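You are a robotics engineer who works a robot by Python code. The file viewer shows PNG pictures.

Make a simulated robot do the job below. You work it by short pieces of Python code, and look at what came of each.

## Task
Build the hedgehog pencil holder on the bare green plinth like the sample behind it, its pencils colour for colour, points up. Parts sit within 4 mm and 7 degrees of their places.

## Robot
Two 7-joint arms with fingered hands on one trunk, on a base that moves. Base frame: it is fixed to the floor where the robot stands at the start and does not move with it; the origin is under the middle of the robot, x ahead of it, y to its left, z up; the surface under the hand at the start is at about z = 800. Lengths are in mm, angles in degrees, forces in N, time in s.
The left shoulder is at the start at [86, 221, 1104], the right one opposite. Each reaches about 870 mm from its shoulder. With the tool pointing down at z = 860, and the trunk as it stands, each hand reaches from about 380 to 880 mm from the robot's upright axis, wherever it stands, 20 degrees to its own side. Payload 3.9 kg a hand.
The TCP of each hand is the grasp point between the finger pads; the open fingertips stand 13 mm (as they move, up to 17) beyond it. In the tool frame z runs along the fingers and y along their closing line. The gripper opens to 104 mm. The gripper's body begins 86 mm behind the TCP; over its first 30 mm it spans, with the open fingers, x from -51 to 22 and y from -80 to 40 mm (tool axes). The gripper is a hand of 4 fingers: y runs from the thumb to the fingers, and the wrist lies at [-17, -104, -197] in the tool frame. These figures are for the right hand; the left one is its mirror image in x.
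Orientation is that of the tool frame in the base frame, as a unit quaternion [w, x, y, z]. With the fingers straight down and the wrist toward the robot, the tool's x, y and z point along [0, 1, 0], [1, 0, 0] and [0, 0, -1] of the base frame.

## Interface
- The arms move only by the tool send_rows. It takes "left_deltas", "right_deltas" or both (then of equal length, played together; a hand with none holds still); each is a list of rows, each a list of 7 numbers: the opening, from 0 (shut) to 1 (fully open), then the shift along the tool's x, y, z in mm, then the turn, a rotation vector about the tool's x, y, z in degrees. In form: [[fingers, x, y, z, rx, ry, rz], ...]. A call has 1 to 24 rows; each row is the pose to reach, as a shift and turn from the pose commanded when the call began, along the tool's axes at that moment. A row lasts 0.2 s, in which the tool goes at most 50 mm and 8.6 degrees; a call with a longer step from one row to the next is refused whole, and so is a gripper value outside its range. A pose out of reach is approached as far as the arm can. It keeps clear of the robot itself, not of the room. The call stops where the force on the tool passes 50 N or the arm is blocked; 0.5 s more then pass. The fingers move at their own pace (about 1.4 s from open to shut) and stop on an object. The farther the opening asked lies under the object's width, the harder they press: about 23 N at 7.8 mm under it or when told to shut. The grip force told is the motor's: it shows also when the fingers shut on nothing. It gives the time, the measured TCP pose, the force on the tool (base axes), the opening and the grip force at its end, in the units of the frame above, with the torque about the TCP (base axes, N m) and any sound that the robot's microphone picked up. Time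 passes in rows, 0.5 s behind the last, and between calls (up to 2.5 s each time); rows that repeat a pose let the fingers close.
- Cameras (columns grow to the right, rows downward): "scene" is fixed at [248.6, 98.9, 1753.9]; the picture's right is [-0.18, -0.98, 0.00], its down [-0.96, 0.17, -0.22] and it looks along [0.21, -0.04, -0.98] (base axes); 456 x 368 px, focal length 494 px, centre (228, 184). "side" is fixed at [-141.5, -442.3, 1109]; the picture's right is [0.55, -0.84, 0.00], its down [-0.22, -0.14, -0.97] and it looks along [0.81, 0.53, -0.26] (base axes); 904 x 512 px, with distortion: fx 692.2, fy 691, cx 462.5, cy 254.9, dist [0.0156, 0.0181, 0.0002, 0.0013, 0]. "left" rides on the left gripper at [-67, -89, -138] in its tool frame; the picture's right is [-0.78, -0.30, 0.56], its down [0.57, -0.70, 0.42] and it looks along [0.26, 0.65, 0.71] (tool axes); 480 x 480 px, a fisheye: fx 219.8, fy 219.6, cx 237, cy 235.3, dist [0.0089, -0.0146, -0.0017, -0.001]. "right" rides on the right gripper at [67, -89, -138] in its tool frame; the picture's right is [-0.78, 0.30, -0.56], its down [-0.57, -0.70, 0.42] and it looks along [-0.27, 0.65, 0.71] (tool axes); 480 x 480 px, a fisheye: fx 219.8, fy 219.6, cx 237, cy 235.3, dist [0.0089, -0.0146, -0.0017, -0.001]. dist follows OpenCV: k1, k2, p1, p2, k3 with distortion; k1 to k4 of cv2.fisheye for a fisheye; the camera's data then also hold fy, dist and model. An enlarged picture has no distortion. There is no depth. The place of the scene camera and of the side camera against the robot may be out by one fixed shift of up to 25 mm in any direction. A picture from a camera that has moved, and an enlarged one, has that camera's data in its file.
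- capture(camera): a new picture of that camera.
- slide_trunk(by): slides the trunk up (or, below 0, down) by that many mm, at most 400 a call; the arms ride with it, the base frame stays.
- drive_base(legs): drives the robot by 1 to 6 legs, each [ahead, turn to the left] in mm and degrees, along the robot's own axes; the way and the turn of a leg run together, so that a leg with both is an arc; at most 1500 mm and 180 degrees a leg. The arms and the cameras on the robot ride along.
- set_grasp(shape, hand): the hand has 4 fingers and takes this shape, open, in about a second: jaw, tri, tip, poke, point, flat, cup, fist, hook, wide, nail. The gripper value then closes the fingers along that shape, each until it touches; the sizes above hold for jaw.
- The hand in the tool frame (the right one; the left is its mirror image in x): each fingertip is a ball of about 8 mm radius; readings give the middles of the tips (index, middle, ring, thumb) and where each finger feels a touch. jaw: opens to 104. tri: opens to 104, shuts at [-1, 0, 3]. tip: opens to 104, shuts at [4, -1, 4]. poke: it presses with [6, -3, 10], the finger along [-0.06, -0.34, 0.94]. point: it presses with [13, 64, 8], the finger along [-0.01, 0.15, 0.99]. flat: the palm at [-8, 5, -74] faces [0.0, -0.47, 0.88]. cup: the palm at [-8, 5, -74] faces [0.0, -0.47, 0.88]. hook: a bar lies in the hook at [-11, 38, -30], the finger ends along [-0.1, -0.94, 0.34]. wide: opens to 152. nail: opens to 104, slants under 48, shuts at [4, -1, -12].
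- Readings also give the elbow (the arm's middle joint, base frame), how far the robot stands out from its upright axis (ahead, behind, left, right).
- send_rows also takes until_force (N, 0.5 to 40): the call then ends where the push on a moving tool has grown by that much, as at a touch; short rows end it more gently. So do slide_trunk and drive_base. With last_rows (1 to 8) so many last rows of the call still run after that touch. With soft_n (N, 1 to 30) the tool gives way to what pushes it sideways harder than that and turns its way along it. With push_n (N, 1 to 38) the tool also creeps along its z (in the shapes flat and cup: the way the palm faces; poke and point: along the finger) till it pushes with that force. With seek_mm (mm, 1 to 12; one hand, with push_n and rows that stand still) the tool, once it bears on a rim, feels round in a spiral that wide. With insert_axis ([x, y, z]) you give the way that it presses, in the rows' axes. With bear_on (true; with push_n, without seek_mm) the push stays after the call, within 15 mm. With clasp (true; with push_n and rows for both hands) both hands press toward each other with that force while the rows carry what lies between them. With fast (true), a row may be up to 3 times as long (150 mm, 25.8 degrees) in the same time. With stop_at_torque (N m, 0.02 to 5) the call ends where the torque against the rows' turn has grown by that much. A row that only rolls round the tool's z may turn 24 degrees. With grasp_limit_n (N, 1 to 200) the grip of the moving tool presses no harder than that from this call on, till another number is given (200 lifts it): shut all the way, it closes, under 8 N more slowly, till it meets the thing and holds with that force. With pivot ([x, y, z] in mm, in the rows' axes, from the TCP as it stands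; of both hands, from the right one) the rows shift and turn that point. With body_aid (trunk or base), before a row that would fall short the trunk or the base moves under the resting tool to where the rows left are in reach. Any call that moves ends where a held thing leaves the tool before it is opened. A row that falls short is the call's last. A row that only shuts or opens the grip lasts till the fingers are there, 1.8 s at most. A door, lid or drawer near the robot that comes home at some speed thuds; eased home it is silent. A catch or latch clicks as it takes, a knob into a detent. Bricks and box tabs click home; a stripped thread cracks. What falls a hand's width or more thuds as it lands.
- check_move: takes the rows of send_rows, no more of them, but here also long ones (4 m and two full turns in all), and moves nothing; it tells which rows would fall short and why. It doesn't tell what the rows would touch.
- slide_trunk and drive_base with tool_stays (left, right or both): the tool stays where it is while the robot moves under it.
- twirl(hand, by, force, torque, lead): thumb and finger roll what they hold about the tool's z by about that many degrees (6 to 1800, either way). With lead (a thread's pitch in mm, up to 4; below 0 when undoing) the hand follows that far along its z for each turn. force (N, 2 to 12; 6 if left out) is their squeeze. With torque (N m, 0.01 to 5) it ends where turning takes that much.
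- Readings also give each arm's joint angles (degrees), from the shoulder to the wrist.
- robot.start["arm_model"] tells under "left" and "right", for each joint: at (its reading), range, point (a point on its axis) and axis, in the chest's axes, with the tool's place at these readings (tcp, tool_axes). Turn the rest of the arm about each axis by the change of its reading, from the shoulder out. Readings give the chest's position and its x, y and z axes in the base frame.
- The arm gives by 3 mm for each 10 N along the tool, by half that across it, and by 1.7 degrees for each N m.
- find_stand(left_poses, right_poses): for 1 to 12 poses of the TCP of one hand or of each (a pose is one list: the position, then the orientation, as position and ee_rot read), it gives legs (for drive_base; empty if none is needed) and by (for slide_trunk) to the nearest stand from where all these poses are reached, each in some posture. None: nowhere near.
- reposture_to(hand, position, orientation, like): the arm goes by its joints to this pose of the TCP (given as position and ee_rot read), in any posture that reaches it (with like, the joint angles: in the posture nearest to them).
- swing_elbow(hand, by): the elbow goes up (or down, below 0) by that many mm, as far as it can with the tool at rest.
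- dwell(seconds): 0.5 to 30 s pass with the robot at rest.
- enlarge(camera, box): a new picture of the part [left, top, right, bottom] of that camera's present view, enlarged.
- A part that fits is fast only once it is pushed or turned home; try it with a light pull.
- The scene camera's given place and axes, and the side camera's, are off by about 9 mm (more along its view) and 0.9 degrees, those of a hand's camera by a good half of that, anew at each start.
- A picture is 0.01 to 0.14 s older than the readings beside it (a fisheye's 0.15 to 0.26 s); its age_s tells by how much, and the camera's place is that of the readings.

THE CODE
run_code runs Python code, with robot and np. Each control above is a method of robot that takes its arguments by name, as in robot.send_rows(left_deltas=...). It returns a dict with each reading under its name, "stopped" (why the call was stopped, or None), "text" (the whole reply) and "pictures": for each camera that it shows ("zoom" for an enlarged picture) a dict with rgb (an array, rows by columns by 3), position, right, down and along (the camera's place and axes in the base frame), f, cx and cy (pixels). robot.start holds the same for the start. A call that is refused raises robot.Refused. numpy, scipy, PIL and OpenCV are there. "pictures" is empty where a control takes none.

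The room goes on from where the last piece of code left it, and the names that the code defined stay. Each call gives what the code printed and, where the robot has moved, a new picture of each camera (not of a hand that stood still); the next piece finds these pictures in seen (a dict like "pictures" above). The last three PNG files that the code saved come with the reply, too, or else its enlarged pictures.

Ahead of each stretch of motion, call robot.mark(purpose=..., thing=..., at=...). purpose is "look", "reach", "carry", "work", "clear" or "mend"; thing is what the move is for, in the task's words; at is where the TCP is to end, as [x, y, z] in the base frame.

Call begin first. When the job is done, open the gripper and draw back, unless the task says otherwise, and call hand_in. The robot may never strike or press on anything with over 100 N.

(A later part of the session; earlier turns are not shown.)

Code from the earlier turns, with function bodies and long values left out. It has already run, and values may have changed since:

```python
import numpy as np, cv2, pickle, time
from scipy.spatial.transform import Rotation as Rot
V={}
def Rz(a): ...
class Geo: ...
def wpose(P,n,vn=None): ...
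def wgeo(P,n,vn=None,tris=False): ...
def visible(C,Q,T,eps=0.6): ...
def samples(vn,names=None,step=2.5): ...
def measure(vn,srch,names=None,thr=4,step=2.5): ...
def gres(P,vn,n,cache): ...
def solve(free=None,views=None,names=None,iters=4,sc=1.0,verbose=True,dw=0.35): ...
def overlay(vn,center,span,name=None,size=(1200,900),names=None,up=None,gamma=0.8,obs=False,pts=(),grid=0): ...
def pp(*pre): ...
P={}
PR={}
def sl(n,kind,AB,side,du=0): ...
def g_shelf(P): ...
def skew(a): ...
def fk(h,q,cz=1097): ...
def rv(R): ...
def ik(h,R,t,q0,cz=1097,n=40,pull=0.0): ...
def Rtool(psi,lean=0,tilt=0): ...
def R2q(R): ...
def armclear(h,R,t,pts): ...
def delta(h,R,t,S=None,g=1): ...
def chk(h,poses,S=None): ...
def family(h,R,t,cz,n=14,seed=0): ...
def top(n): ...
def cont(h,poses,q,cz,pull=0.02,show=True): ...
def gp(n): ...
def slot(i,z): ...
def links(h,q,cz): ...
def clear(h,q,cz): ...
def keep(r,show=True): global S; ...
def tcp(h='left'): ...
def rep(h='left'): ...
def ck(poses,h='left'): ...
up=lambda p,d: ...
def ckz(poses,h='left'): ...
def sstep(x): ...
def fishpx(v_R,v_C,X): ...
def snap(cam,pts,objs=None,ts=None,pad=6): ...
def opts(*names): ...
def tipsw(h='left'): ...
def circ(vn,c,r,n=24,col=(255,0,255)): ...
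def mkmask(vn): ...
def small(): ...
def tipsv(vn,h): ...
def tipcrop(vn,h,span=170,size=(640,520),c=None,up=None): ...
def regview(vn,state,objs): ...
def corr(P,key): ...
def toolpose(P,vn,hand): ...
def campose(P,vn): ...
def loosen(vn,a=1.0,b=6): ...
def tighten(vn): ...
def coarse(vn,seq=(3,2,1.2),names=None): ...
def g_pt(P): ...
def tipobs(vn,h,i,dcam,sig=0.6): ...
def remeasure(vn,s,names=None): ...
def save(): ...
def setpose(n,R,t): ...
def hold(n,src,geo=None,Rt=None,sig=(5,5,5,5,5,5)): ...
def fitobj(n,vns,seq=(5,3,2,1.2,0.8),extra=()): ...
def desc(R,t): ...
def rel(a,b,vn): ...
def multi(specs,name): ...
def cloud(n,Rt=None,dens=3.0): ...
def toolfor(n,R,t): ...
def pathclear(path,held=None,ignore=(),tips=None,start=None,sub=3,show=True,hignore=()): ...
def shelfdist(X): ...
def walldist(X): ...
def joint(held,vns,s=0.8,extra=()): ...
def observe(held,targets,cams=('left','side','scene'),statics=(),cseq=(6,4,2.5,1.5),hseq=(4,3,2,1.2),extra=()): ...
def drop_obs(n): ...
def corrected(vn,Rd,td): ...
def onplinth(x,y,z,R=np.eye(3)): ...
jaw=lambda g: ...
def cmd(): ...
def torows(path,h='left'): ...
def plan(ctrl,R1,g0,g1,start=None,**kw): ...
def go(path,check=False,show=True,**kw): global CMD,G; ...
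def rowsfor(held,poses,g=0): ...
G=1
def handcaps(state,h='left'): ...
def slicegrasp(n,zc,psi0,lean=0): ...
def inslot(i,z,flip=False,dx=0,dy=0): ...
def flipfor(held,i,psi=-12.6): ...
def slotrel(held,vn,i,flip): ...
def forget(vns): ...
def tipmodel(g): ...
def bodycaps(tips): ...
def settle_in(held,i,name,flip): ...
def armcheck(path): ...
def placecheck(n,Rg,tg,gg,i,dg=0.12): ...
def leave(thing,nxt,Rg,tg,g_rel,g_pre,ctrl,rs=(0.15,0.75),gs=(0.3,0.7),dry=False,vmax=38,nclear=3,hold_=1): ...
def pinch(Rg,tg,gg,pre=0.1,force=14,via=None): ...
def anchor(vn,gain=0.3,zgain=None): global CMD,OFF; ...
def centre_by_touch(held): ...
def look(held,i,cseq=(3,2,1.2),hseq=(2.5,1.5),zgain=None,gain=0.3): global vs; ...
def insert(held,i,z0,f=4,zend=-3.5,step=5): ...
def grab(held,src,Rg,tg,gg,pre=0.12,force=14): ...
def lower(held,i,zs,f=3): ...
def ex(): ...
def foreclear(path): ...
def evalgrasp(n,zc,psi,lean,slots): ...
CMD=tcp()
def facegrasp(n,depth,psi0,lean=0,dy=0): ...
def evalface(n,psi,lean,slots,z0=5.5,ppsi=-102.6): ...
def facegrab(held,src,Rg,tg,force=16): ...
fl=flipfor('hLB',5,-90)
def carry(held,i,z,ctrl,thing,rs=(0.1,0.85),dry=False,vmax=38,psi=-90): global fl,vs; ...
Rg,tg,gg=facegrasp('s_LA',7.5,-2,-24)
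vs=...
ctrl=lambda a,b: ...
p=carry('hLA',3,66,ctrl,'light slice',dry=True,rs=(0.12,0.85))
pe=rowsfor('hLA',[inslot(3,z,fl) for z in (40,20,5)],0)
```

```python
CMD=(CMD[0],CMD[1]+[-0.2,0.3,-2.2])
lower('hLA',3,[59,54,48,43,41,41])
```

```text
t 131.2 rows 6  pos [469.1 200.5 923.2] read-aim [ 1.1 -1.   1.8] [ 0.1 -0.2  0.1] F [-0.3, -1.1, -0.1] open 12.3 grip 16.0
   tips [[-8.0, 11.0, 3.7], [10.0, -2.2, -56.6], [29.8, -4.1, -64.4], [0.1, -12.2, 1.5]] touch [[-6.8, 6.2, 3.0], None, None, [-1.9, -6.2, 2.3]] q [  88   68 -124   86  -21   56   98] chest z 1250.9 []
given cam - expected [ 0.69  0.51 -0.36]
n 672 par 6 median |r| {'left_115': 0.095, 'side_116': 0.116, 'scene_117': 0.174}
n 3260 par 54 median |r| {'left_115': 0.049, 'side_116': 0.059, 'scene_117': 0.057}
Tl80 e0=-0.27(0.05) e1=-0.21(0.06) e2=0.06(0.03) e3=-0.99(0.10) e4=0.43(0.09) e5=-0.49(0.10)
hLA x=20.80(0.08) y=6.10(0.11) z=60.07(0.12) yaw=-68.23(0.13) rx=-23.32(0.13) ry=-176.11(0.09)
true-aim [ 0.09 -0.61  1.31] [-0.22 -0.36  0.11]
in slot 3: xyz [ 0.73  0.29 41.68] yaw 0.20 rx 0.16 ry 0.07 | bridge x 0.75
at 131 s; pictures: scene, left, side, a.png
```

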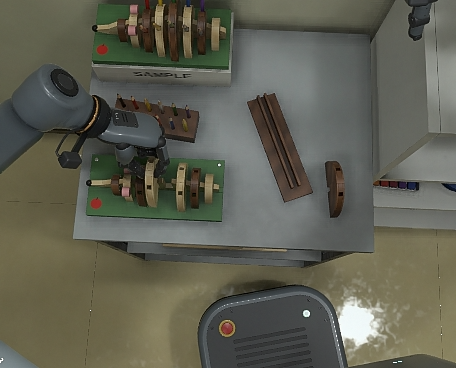

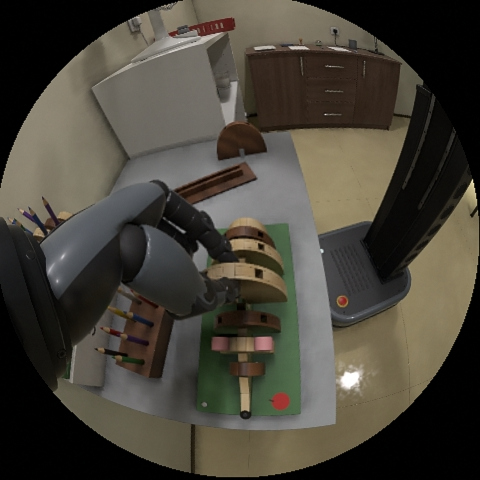

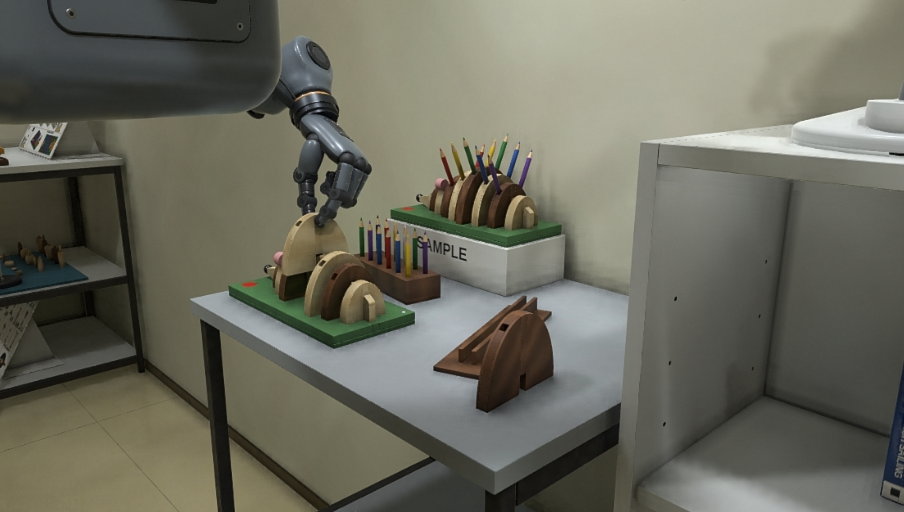

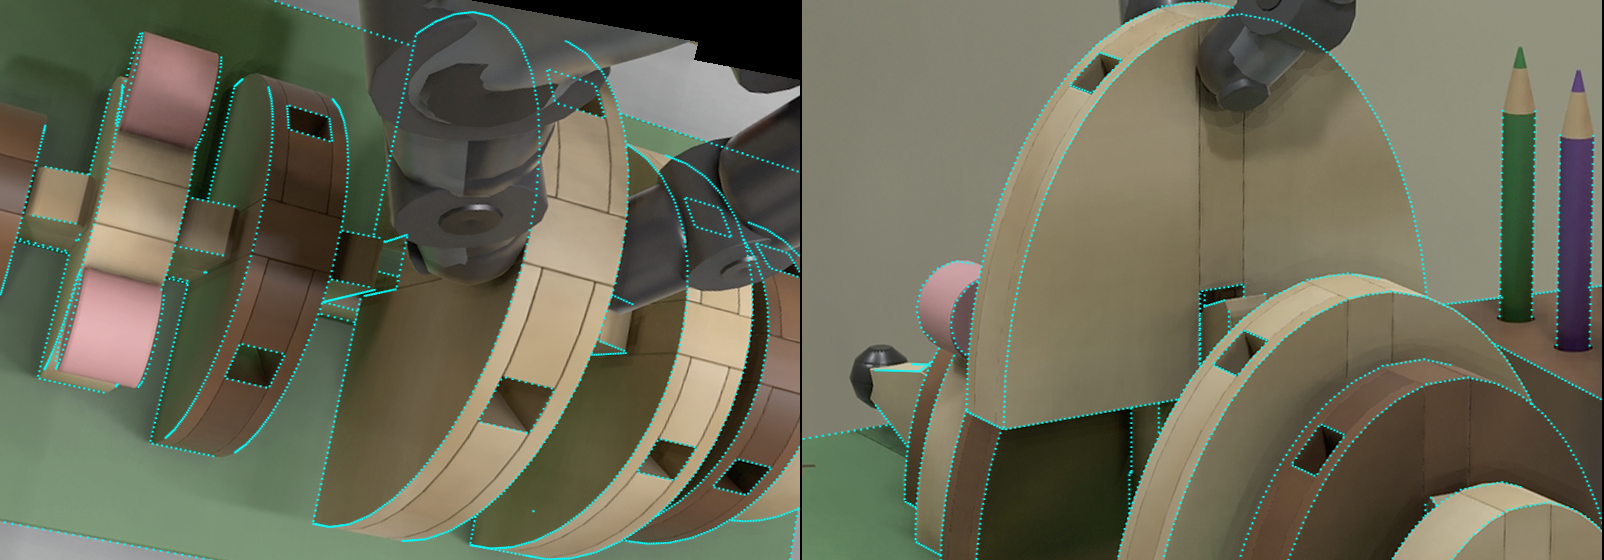

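```python
n=8; zs=list(np.linspace(37,5.5,7))+[5.0]
r=go(rowsfor('hLA',[inslot(3,z,fl) for z in zs],G),until_force=3)
look('hLA',3,hseq=(3,2,1.2),zgain=0.3)
```

```text
t 133.2 rows 8  pos [468.7 202.6 887.7] read-aim [0.5 0.9 1.7] [ 0.3  0.1 -0.3] F [-0.1, -1.4, -0.1] open 12.3 grip 15.5
   tips [[-8.0, 11.0, 3.7], [10.0, -2.2, -56.6], [29.8, -4.1, -64.4], [0.1, -12.2, 1.5]] touch [[-6.1, 7.7, 2.2], None, None, [-1.8, -6.3, 1.7]] q [  83   64 -124   82  -20   55   94] chest z 1250.9 []
given cam - expected [-0.17  1.92 -0.59]
n 573 par 6 median |r| {'left_118': 0.133, 'side_119': 0.099, 'scene_120': 0.656}
n 3146 par 54 median |r| {'left_118': 0.055, 'side_119': 0.06, 'scene_120': 0.074}
Tl82 e0=-0.39(0.05) e1=-0.13(0.07) e2=0.02(0.03) e3=-2.08(0.09) e4=0.82(0.08) e5=0.23(0.09)
hLA x=22.53(0.09) y=7.44(0.14) z=59.80(0.12) yaw=-68.35(0.16) rx=-24.96(0.13) ry=-176.46(0.10)
true-aim [-1.56  1.69  1.91] [-0.06 -0.07 -0.31]
in slot 3: xyz [0.09 0.28 6.41] yaw -0.01 rx 1.71 ry -0.34 | bridge x -0.03
at 133 s; pictures: scene, left, side, a.png
```

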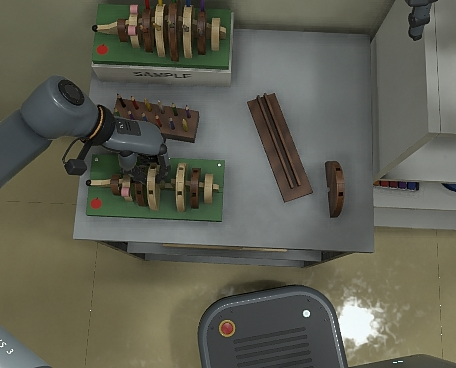

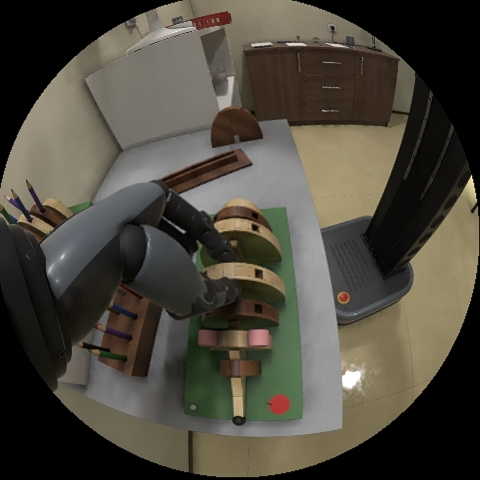

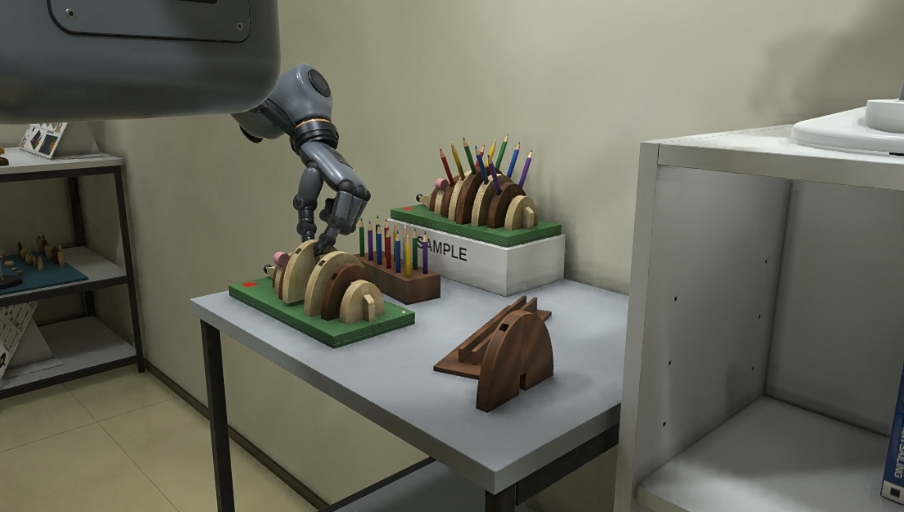

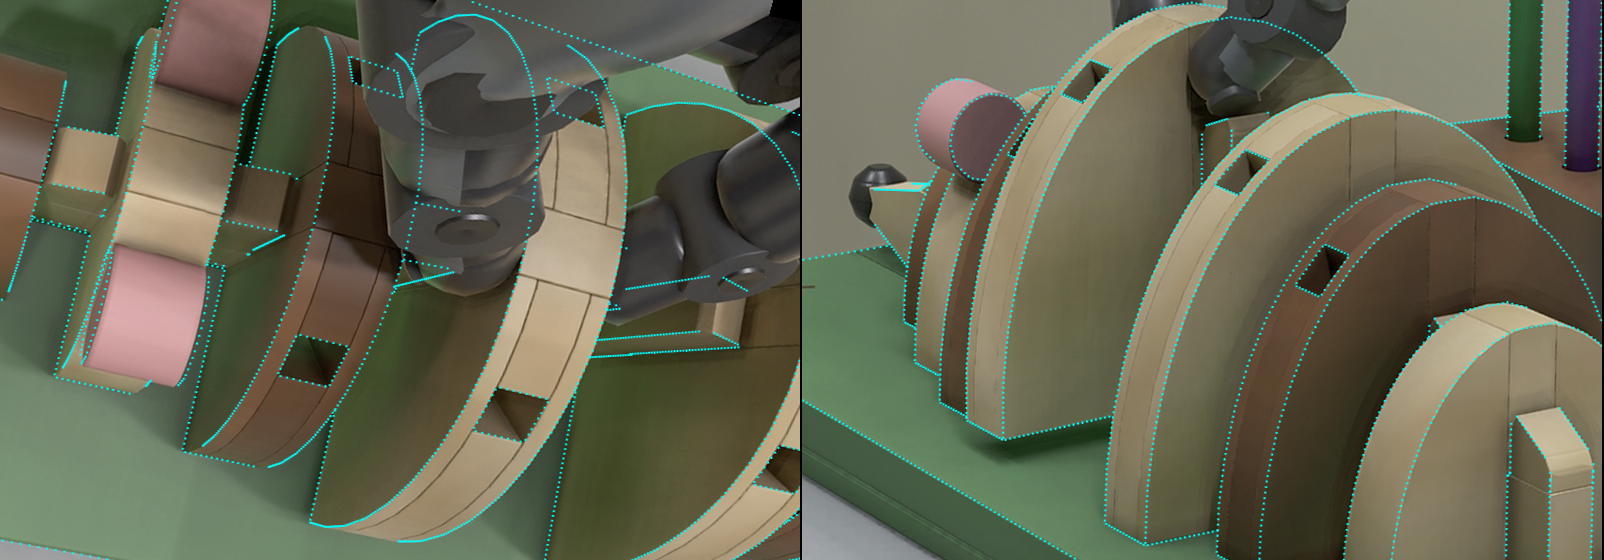

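```python
settle_in('hLA',3,'H3',fl)
Rg,tg,gg=facegrasp('s_BB',7.5,-97,0); print(np.round(tg,1),np.round(Rg[:,2],2),np.degrees(np.arctan2(Rg[1,1],Rg[0,1])))
a=CMD[1]; b=tg-Rg[:,2]*22
c4=[a+[3,0,40],a+[-10,-60,70],b+[10,70,55],b+[0,0,25],b]
p=leave('light slice','big brown slice',Rg,b,0.2,0.36,c4,rs=(0.15,0.8),dry=True)
print(robot.check_move(left_deltas=torows(p+[(Rg,tg,0.3)]))['text'][:200])
pathclear([(Rg,tg,0.3)],tips=tipmodel,start=(Rg,b),g0=0.36); foreclear(p)
evalface('s_BB',-97,0,[4])
```

```text
[ 407.5 -133.   879.3] [-0.   -0.04 -1.  ] -80.1010066074343
clearance: indextip-H3 3.4 (row 0), index-H5 13.5 (row 0), ringbase-p04 54.9 (row 0), palm-p03 59.7 (row 0), indextip-H6 62.2 (row 3), ringbase-p05 72.8 (row 1)
clearance: thumbtip-s_BB 16.7 (row 7), indexbase-shelf 52.1 (row 7), thumbtip-H5 59.6 (row 0), thumbtip-H6 65.7 (row 0), thumbtip-table 87.9 (row 7), indextip-H7 90.9 (row 0)
rows 12 arm-shelf 84
every row is in reach
left fingertips at the last pose, as now bent (base frame): [[401.0, -145.0, 876.0], [418.0, -127.0, 935.0], [437.0, -121.0, 942.0], [405.0, -121.0, 876.0]]
clearance: thumbtip-s_BB 8.3 (row 0), indexbase-shelf 52.2 (row 0), thumbtip-table 66.0 (row 0), palm-wall 282.5 (row 0)
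forearm to parts 155
== s_BB lean 0 xyz [ 407.53 -132.95  879.78] yaw -170.10 rx 2.08 ry 179.37 g 0.10
clearance: thumbtip-s_BB 0.9 (row 0), indexbase-shelf 54.2 (row 0), thumbtip-table 66.6 (row 0), palm-wall 282.5 (row 0)
pick     err   0.0 mar  22(j3) q [  99   27 -125   99  -26   -1  126] elbow [ 378  234 1305] fore 215 hand 127 cam 205
     {'upper': 476, 'fore': 213, 'wrist': 167, 'hand': 83, 'cam': 183}
place 4 clearance: thumbtip-H3 0.8 (row 1), indextip-H5 1.7 (row 1), thumbtip-table 88.0 (row 1), palm-wall 296.4 (row 0), indexbase-shelf 363.5 (row 1)
place    err   0.0 mar  37(j3) q [  75   79 -110  102  -33   35   87] elbow [ 243  464 1281] fore 527 hand 438 cam 499
at 133 s; pictures: scene, side
```

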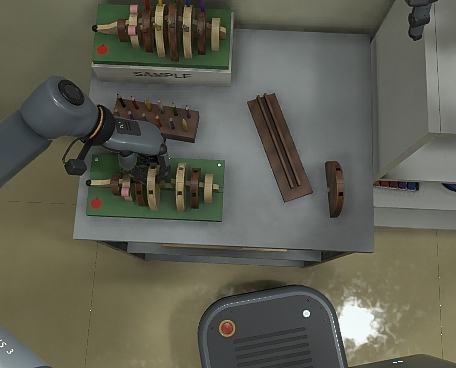

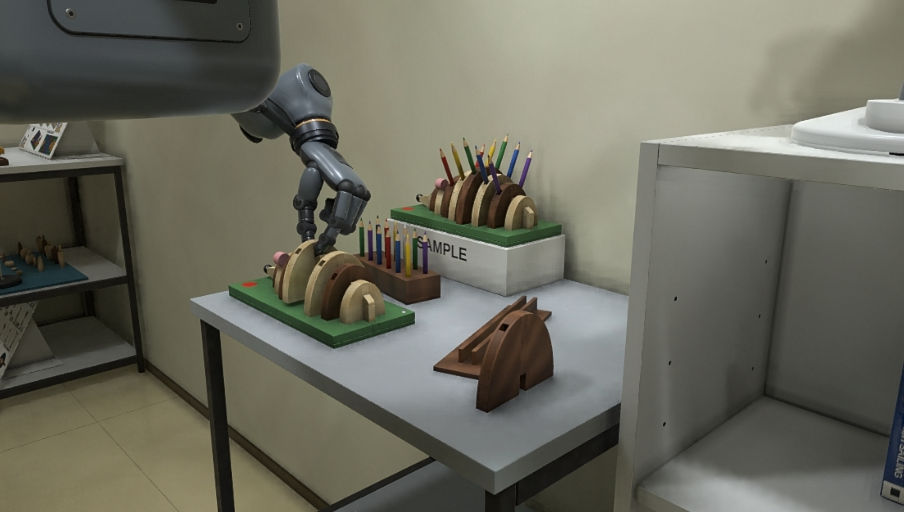

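```python
r=leave('light slice','big brown slice',Rg,b,0.2,0.36,c4,rs=(0.15,0.8),hold_=2)
forget(vs)
vs=[snap('left',opts('s_BB')),snap('side',opts('H3','H5','H6','H2','plinth','s_BB')),snap('scene',opts('H3','H5','H6','H2','plinth'))]
for vn in vs: mkmask(vn)
coarse(vs[0],(5,3,2,1.2),['s_BB']); pp(V[vs[0]].key['left'])
fitobj('H3',vs[1:],(3,2,1.2,0.8)); pp('H3')
multi([(vs[0],wpose(P,'s_BB')[1]+[0,0,50],150,(800,560)),(vs[1],wpose(P,'H3')[1]+[0,0,35],200,(800,560))],'a')
```

```text
clearance: indextip-H3 3.4 (row 0), index-H5 13.5 (row 0), ringbase-p04 54.9 (row 0), palm-p03 59.7 (row 0), indextip-H6 62.2 (row 3), ringbase-p05 72.8 (row 1)
clearance: thumbtip-s_BB 16.7 (row 7), indexbase-shelf 52.1 (row 7), thumbtip-H5 59.6 (row 0), thumbtip-H6 65.7 (row 0), thumbtip-table 87.9 (row 7), indextip-H7 90.9 (row 0)
rows 12 arm-shelf 84
t 137.6 rows 11  pos [ 407.2 -133.3  898.4] read-aim [-0.4 -1.2 -2.9] [ 0.3  0.1 -0.2] F [-0.03, -0.45, -0.33] open 33.8 grip 0.1
   tips [[-8.6, 26.2, 5.2], [11.1, -4.4, -45.5], [30.5, -7.1, -53.3], [-0.3, -27.9, 3.6]] touch None q [ 102   28 -126  100  -26    0  127] chest z 1251.9 []
Tl84 e0=-0.07(0.13) e1=-0.18(0.20) e2=0.10(0.12) e3=0.48(0.33) e4=0.04(0.34) e5=-0.53(0.54)
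n 328 par 6 median |r| {'side_122': 0.067, 'scene_123': 0.032}
H3 x=-12.43(0.21) y=0.33(0.13) z=0.09(0.09) yaw=1.10(0.29) rx=0.04(0.18) ry=-0.03(0.15)
at 138 s; pictures: scene, left, side, a.png
```

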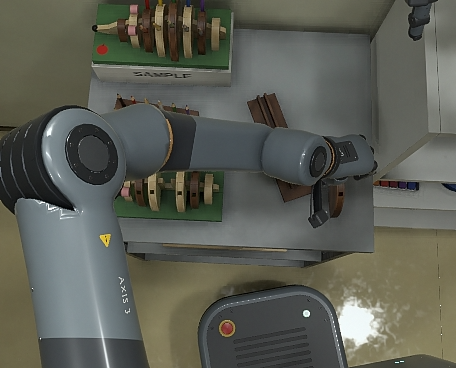

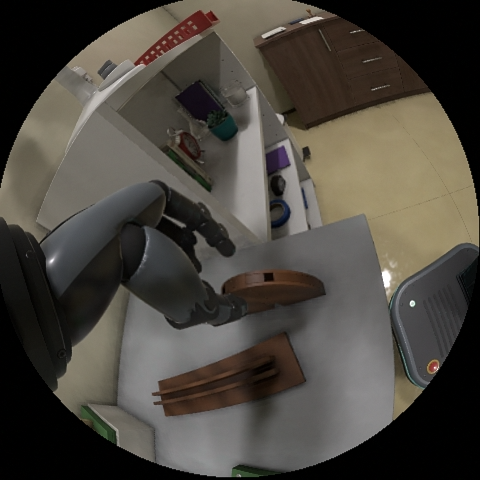

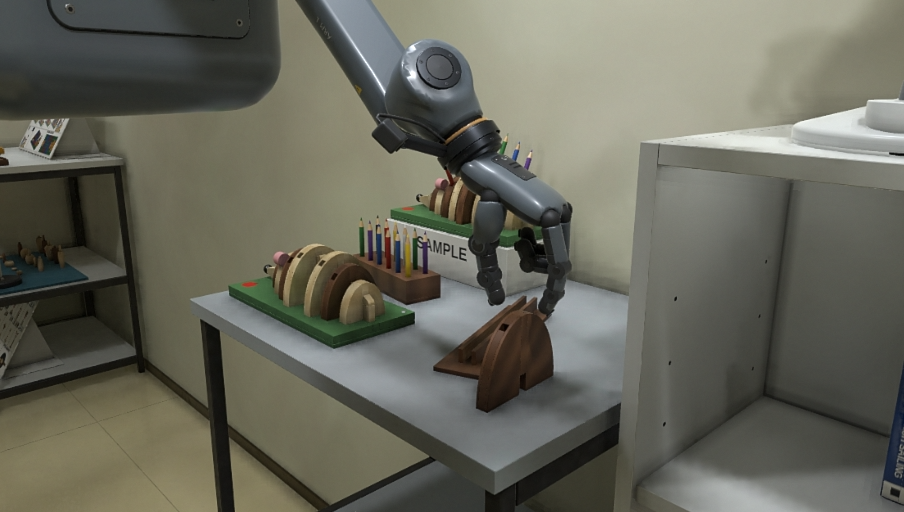

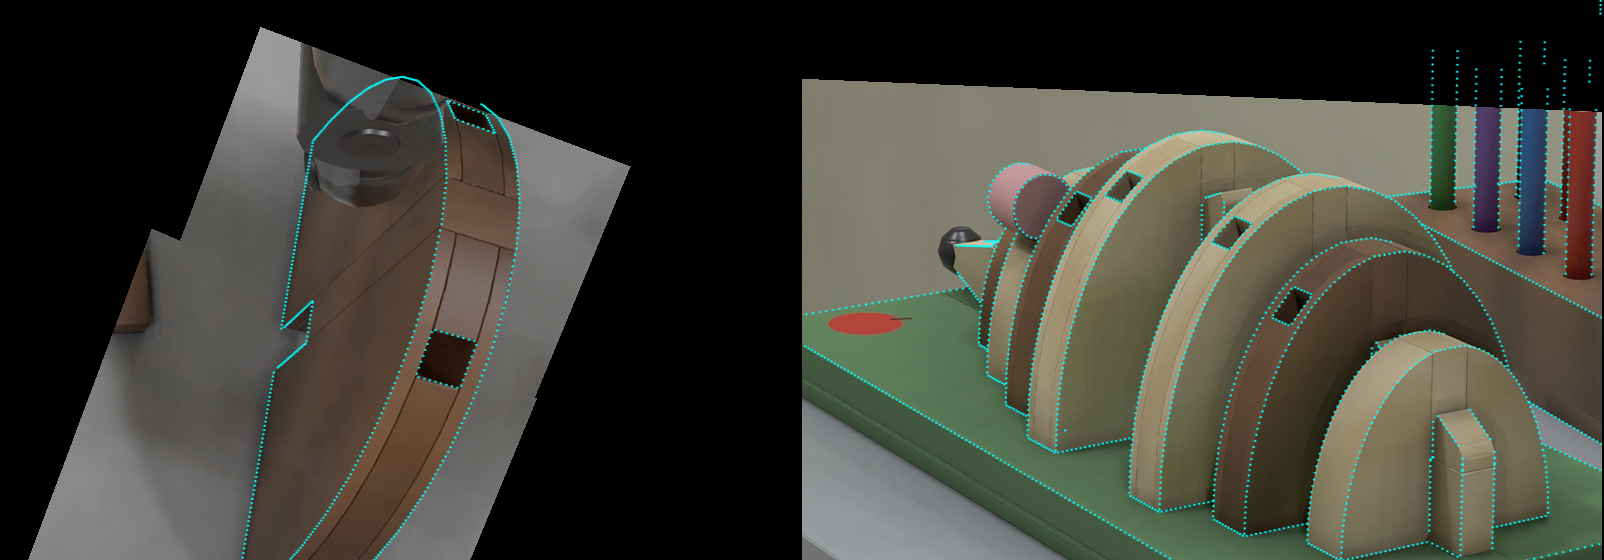

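```python
anchor(vs[0],0.4,0.4)
ok=facegrab('hBB','s_BB',Rg,tg,17)
forget(vs); vs=[snap('left',opts('hBB')),snap('side',opts('hBB'))]
for vn in vs: mkmask(vn)
fitobj('hBB',vs[:1],(6,4,3,2,1.2)); pp('hBB'); print(desc(*wpose(P,'hBB',vs[0])))
multi([(vs[0],wpose(P,'hBB',vs[0])[1]+[0,0,50],150,(800,560)),(vs[1],wpose(P,'hBB',vs[0])[1]+[0,0,50],150,(800,560))],'a')
ctrl=lambda a,b:[a+[0,0,50],a+[10,60,105],b+[-12,-80,45],b+[0,0,20],b]
p=carry('hBB',4,68,ctrl,'big brown slice',dry=True)
```

```text
true-aim [ 0.04 -1.14 -3.39] [ 0.21 -0.04 -0.15]
t 140.2 rows 6  pos [ 406.3 -134.3  878.6] read-aim [-1.2 -1.3 -0.7] [ 0.3  0.1 -0.2] F [-0.36, 0.33, 0.2] open 6.4 grip 16.7
   tips [[-7.7, 9.5, 4.4], [10.8, -2.8, -52.4], [30.0, -6.8, -58.2], [3.8, -11.3, 2.1]] touch [[-4.7, 6.1, 3.3], None, None, [1.5, -7.0, 3.7]] q [  99   27 -126   98  -26   -1  126] chest z 1251.9 []
grip ok True
n 114 par 6 median |r| {'left_124': 0.273}
hBB x=1.16(0.30) y=-0.66(0.35) z=64.25(0.93) yaw=105.55(0.22) rx=5.71(0.31) ry=182.81(0.25)
xyz [ 406.87 -135.55  814.35] yaw 84.28 rx -5.48 ry 4.73
clearance: HELD-cradle 38.5 (row 0), indexbase-shelf 57.9 (row 0), indextip-table 71.8 (row 0), wrist-H7 191.7 (row 0), wrist-H6 202.7 (row 0), HELD-wall 282.1 (row 0)
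clearance: HELD-SP 6.4 (row 9), HELD-H5 9.0 (row 9), HELD-H6 42.7 (row 6), thumbtip-H3 51.7 (row 9), HELD-cradle 63.0 (row 0), HELD-H7 64.3 (row 5)
rows 12 arm-shelf 85
at 140 s; pictures: scene, left, side, a.png
```

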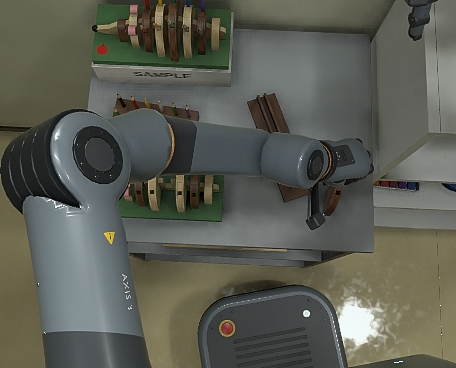

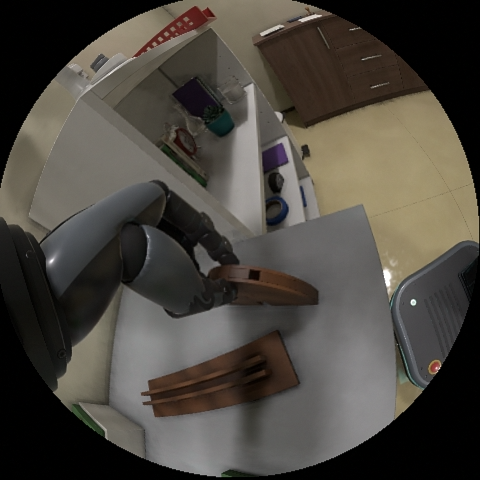

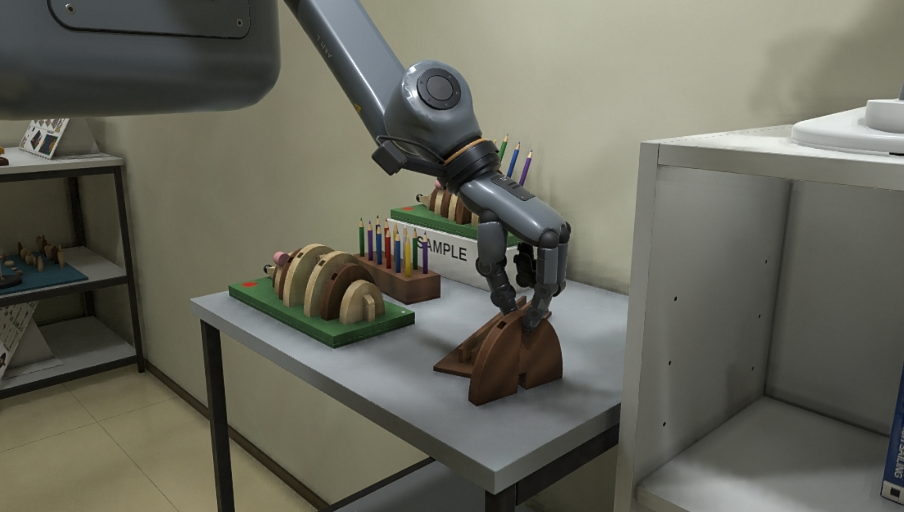

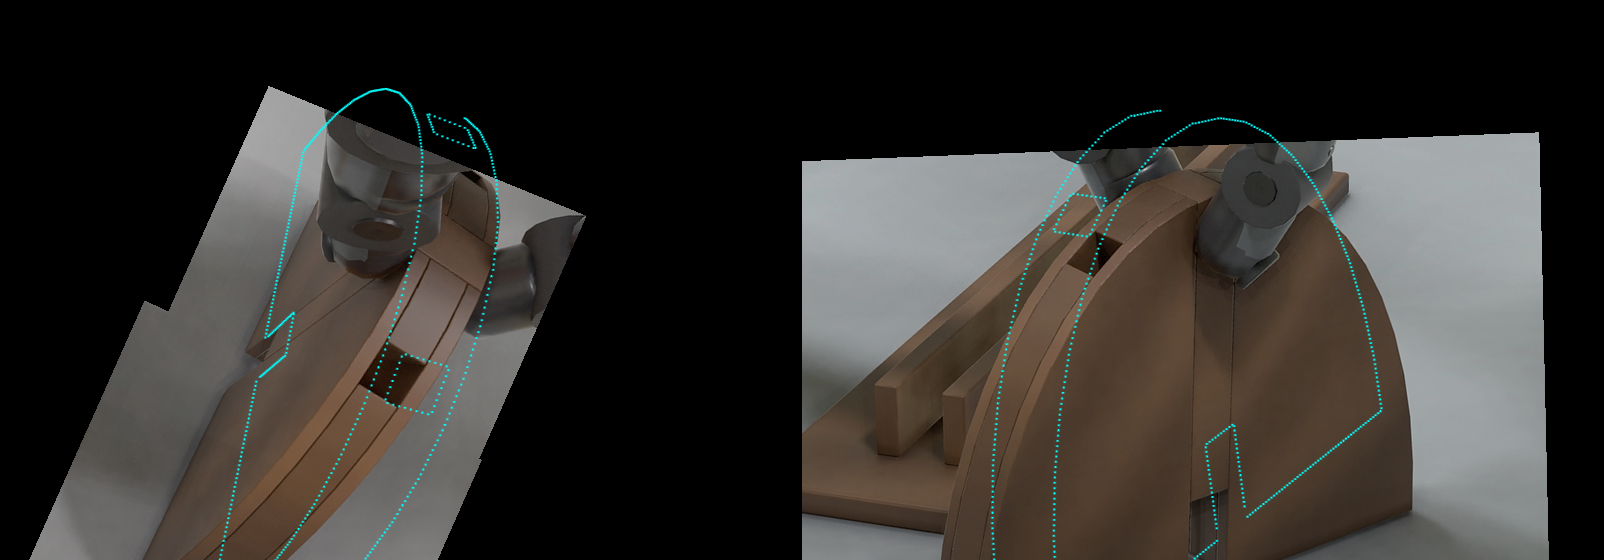

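```python
forget(vs); R0,t0=tcp(); R,t=wpose(P,'s_BB'); R=Rz(-16)@R; t=t+[0,-1,0]
setpose('hBB',R0.T@R,R0.T@(t-t0))
pts=np.concatenate([opts('hBB'),opts('hBB')+[0,15,0],opts('hBB')+[0,-15,0]])
vs=[snap('left',pts),snap('side',pts),snap('scene',pts)]
for vn in vs: mkmask(vn)
fitobj('hBB',vs,(5,4,3,2,1.2)); pp('hBB'); print(desc(*wpose(P,'hBB',vs[0])))
multi([(vs[0],wpose(P,'hBB',vs[0])[1]+[0,0,50],150,(800,560)),(vs[1],wpose(P,'hBB',vs[0])[1]+[0,0,40],160,(800,560))],'a')
```

```text
n 627 par 6 median |r| {'left_126': 0.097, 'side_127': 0.118, 'scene_128': 0.345}
hBB x=-0.25(0.06) y=-4.44(0.05) z=75.43(0.05) yaw=120.14(0.06) rx=-0.38(0.09) ry=175.92(0.06)
xyz [ 404.76 -132.44  803.08] yaw 69.49 rx 0.11 ry -2.18
at 140 s; pictures: a.png
```

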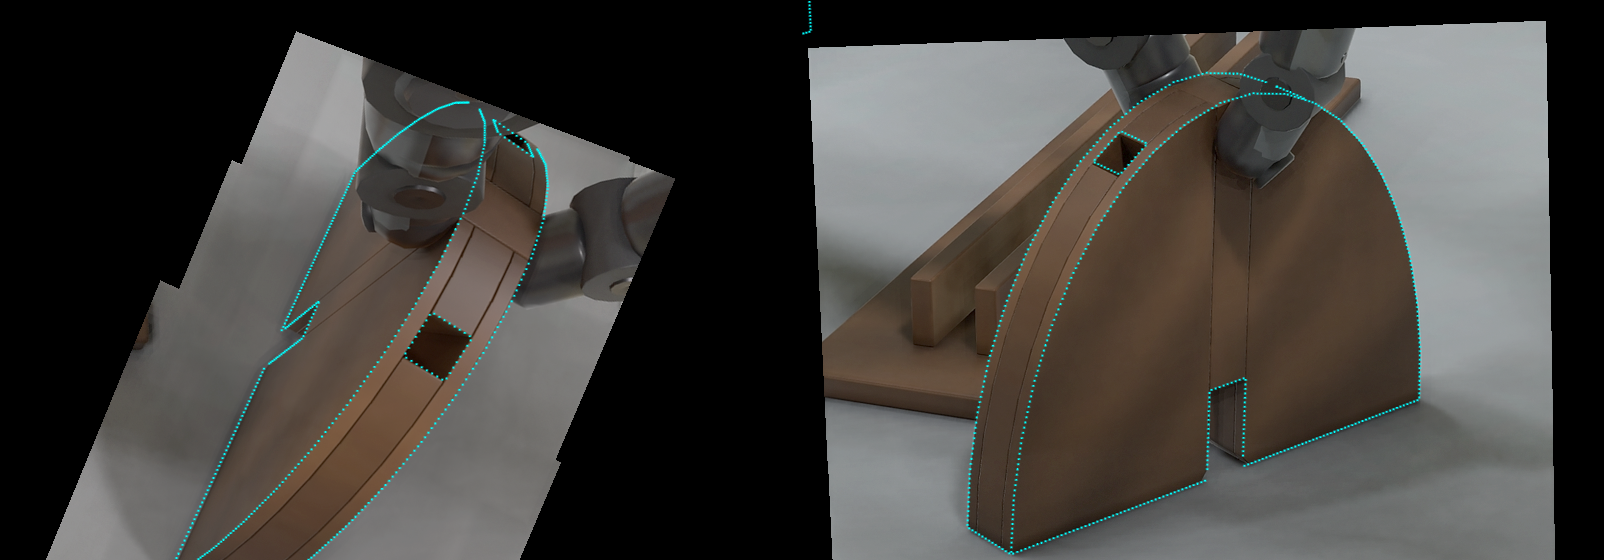

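```python
P['hBB.yaw']=116.0; PR['hBB.yaw']=(116.0,5)
ctrl=lambda a,b:[a+[0,0,50],a+[10,60,112],b+[-12,-80,32],b+[0,0,14],b]
carry('hBB',4,76,ctrl,'big brown slice')
```

```text
clearance: HELD-cradle 32.0 (row 0), indexbase-shelf 57.9 (row 0), indextip-table 71.9 (row 0), wrist-H7 191.7 (row 0), wrist-H6 202.8 (row 0), palm-wall 282.6 (row 0)
clearance: HELD-H5 11.8 (row 9), HELD-H3 12.1 (row 9), HELD-H6 38.9 (row 6), HELD-cradle 55.2 (row 0), HELD-H7 63.2 (row 5), indexbase-shelf 75.6 (row 0)
rows 12 arm-shelf 85
t 143.1 rows 14  pos [461.8 180.  969.9] read-aim [1.3 2.3 1.1] [-0.1  0.3 -0.1] F [-0.21, 0.32, -1.08] open 6.3 grip 16.7
   tips [[-7.7, 9.5, 4.4], [11.1, -2.4, -57.7], [30.5, -4.0, -65.0], [0.1, -13.0, 3.0]] touch [[-6.2, 6.2, 4.5], None, None, [-2.1, -7.1, 3.9]] q [  92   87 -123  111  -27   32   93] chest z 1249.9 []
given cam - expected [ 0.49 -0.64 -0.18]
n 771 par 6 median |r| {'left_129': 0.091, 'side_130': 0.064, 'scene_131': 0.14}
n 4013 par 60 median |r| {'left_129': 0.065, 'side_130': 0.056, 'scene_131': 0.063}
Tl88 e0=-0.02(0.04) e1=-0.07(0.04) e2=0.03(0.02) e3=-0.35(0.09) e4=-0.48(0.10) e5=-0.81(0.10)
hBB x=-2.72(0.07) y=-3.77(0.07) z=76.86(0.11) yaw=109.18(0.07) rx=-0.34(0.09) ry=176.89(0.06)
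true-aim [0.96 1.79 0.28] [-0.09  0.2  -0.08]
in slot 4: xyz [-0.03 -1.64 74.93] yaw 6.74 rx -0.64 ry -1.10 | bridge x -0.44
at 143 s; pictures: scene, left, side, a.png
```

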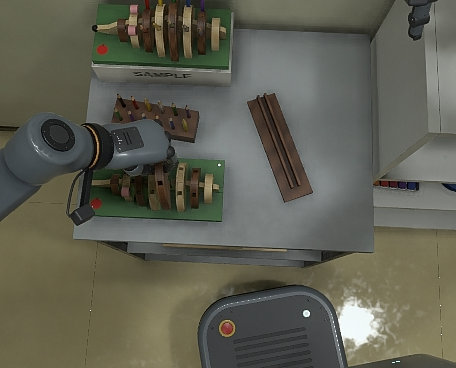

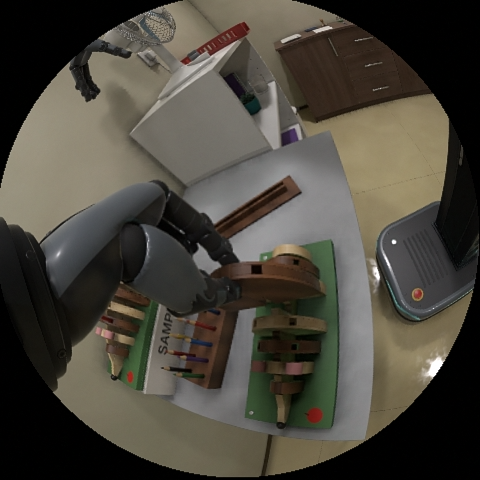

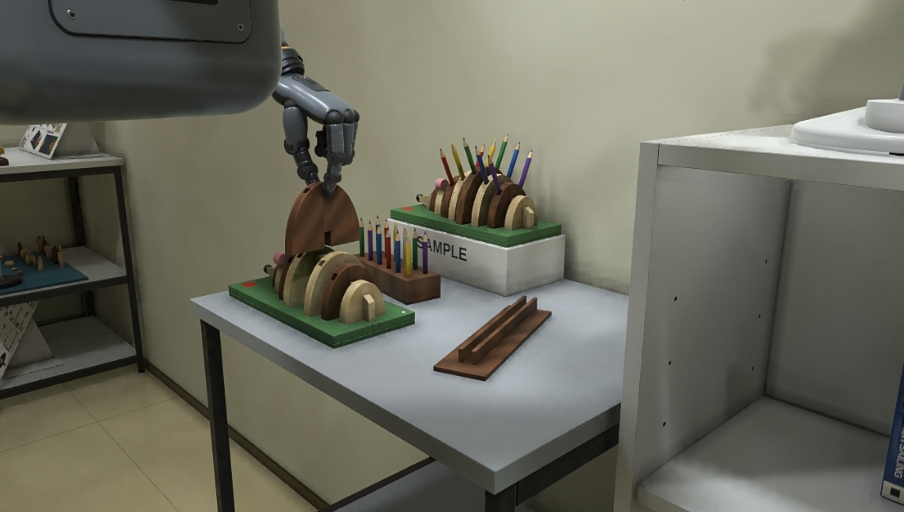

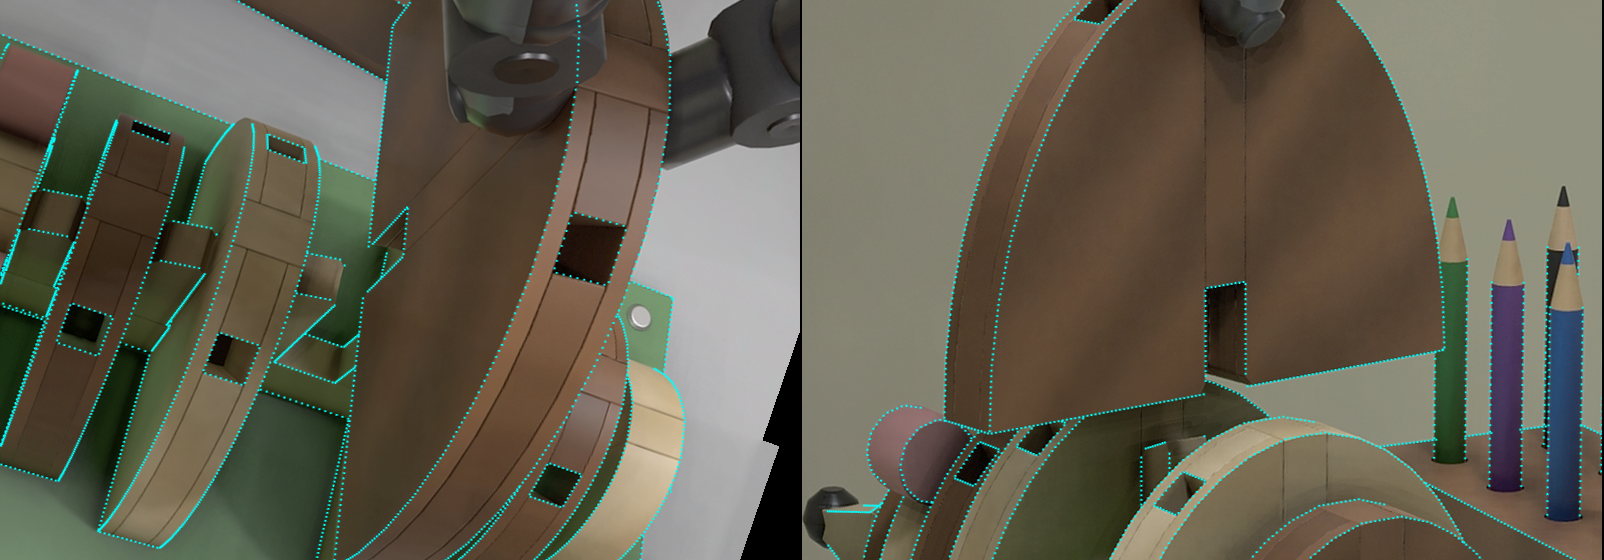

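```python
Ra,ta=toolfor('hBB',*inslot(4,71,fl)); Rm=Rot.from_rotvec(rv(Ra@CMD[0].T)*0.6).as_matrix()@CMD[0]
pa=[(Rm,ta,G)]+rowsfor('hBB',[inslot(4,z,fl) for z in (66,60,54,49,45,44,44)],G)
r=go(pa,until_force=3); look('hBB',4,gain=0.6)
```

```text
t 145.0 rows 8  pos [461.7 176.9 936.8] read-aim [-0.5 -0.4 -1.4] [0.1 0.1 0.2] F [-0.3, 0.8, -0.2] open 5.6 grip 17.1
   tips [[-7.7, 9.5, 4.4], [11.1, -2.4, -57.7], [30.5, -4.0, -65.0], [0.9, -12.9, 2.7]] touch [[-6.2, 6.3, 3.8], None, None, [-1.3, -6.8, 2.8]] q [  87   82 -121  107  -26   33   85] chest z 1249.8 []
given cam - expected [1.29 1.75 2.11]
n 676 par 6 median |r| {'left_132': 0.191, 'side_133': 0.127, 'scene_134': 0.472}
n 3445 par 60 median |r| {'left_132': 0.062, 'side_133': 0.067, 'scene_134': 0.068}
Tl90 e0=-0.19(0.05) e1=0.06(0.05) e2=-0.10(0.02) e3=1.08(0.10) e4=1.75(0.11) e5=1.68(0.09)
hBB x=-3.24(0.10) y=-3.94(0.09) z=77.31(0.12) yaw=109.72(0.11) rx=-0.25(0.14) ry=176.74(0.09)
true-aim [0.62 1.32 0.24] [-0.09  0.12  0.07]
in slot 4: xyz [-1.21 -0.35 43.84] yaw -0.48 rx 0.02 ry 0.04 | bridge x -1.20
at 145 s; pictures: scene, left, side, a.png
```

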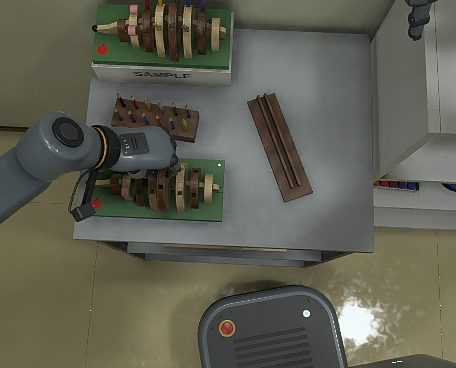

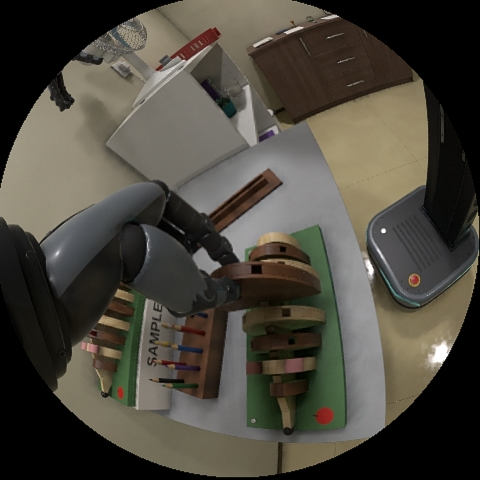

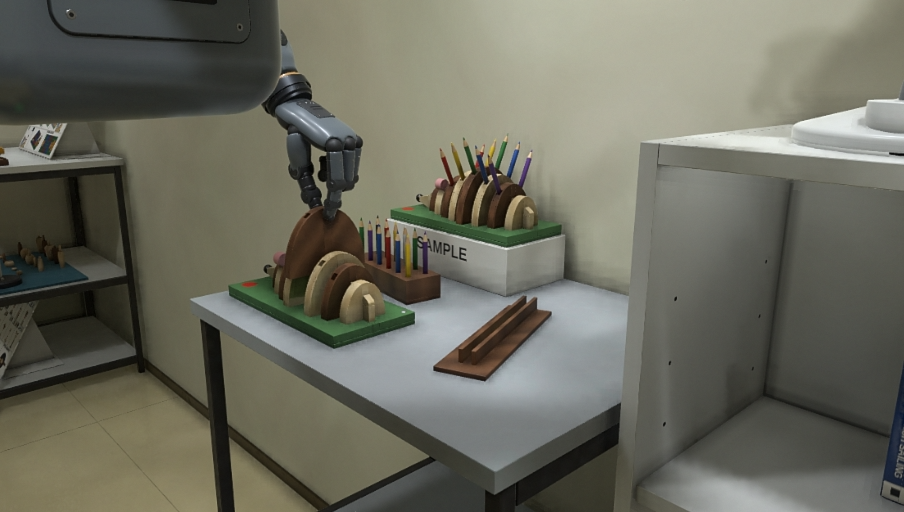

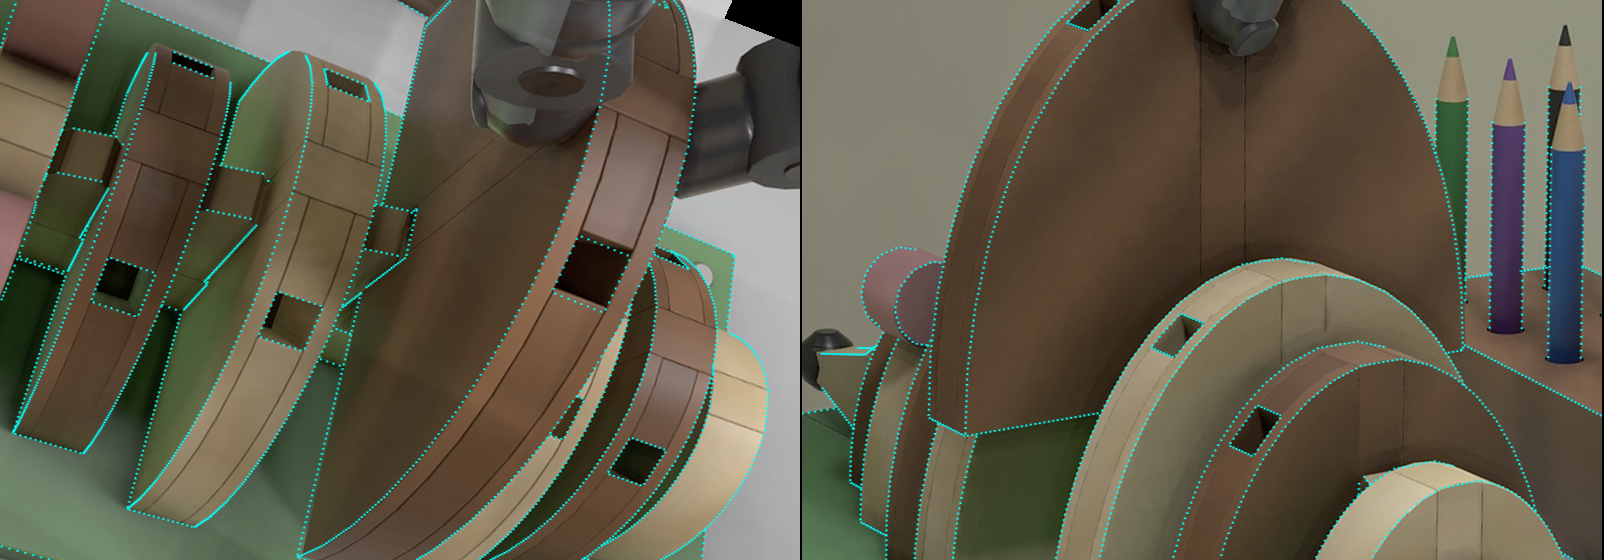

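```python
zs=[43]+list(np.linspace(38,5.5,7))+[4.5]
r=go(rowsfor('hBB',[inslot(4,z,fl) for z in zs],G),until_force=3)
look('hBB',4,hseq=(3,2,1.2),zgain=0.3)
```

```text
t 147.1 rows 9  pos [462.3 176.3 900.1] read-aim [-0.6 -1.2  1. ] [ 0.2  0.2 -0. ] F [0.9, -0.8, -0.3] open 5.5 grip 17.1
   tips [[-7.7, 9.5, 4.4], [11.1, -2.4, -57.7], [30.5, -4.0, -65.0], [1.9, -12.6, 3.5]] touch [[-6.2, 5.9, 4.4], None, None, [-1.1, -7.1, 2.6]] q [  81   78 -119  104  -23   30   81] chest z 1249.8 []
given cam - expected [ 2.13  1.77 -0.79]
n 569 par 6 median |r| {'left_135': 0.145, 'side_136': 0.093, 'scene_137': 0.53}
n 3203 par 60 median |r| {'left_135': 0.054, 'side_136': 0.063, 'scene_137': 0.067}
Tl92 e0=-0.11(0.05) e1=-0.20(0.05) e2=0.05(0.03) e3=0.17(0.08) e4=1.52(0.10) e5=2.56(0.08)
hBB x=-3.00(0.12) y=-3.33(0.20) z=79.95(0.12) yaw=110.42(0.20) rx=-0.15(0.15) ry=176.59(0.13)
true-aim [-0.42  0.35  3.53] [ 0.11 -0.04  0.  ]
in slot 4: xyz [ 0.22 -0.02  5.43] yaw -0.66 rx 0.15 ry 0.27 | bridge x 0.31
at 147 s; pictures: scene, left, side, a.png
```

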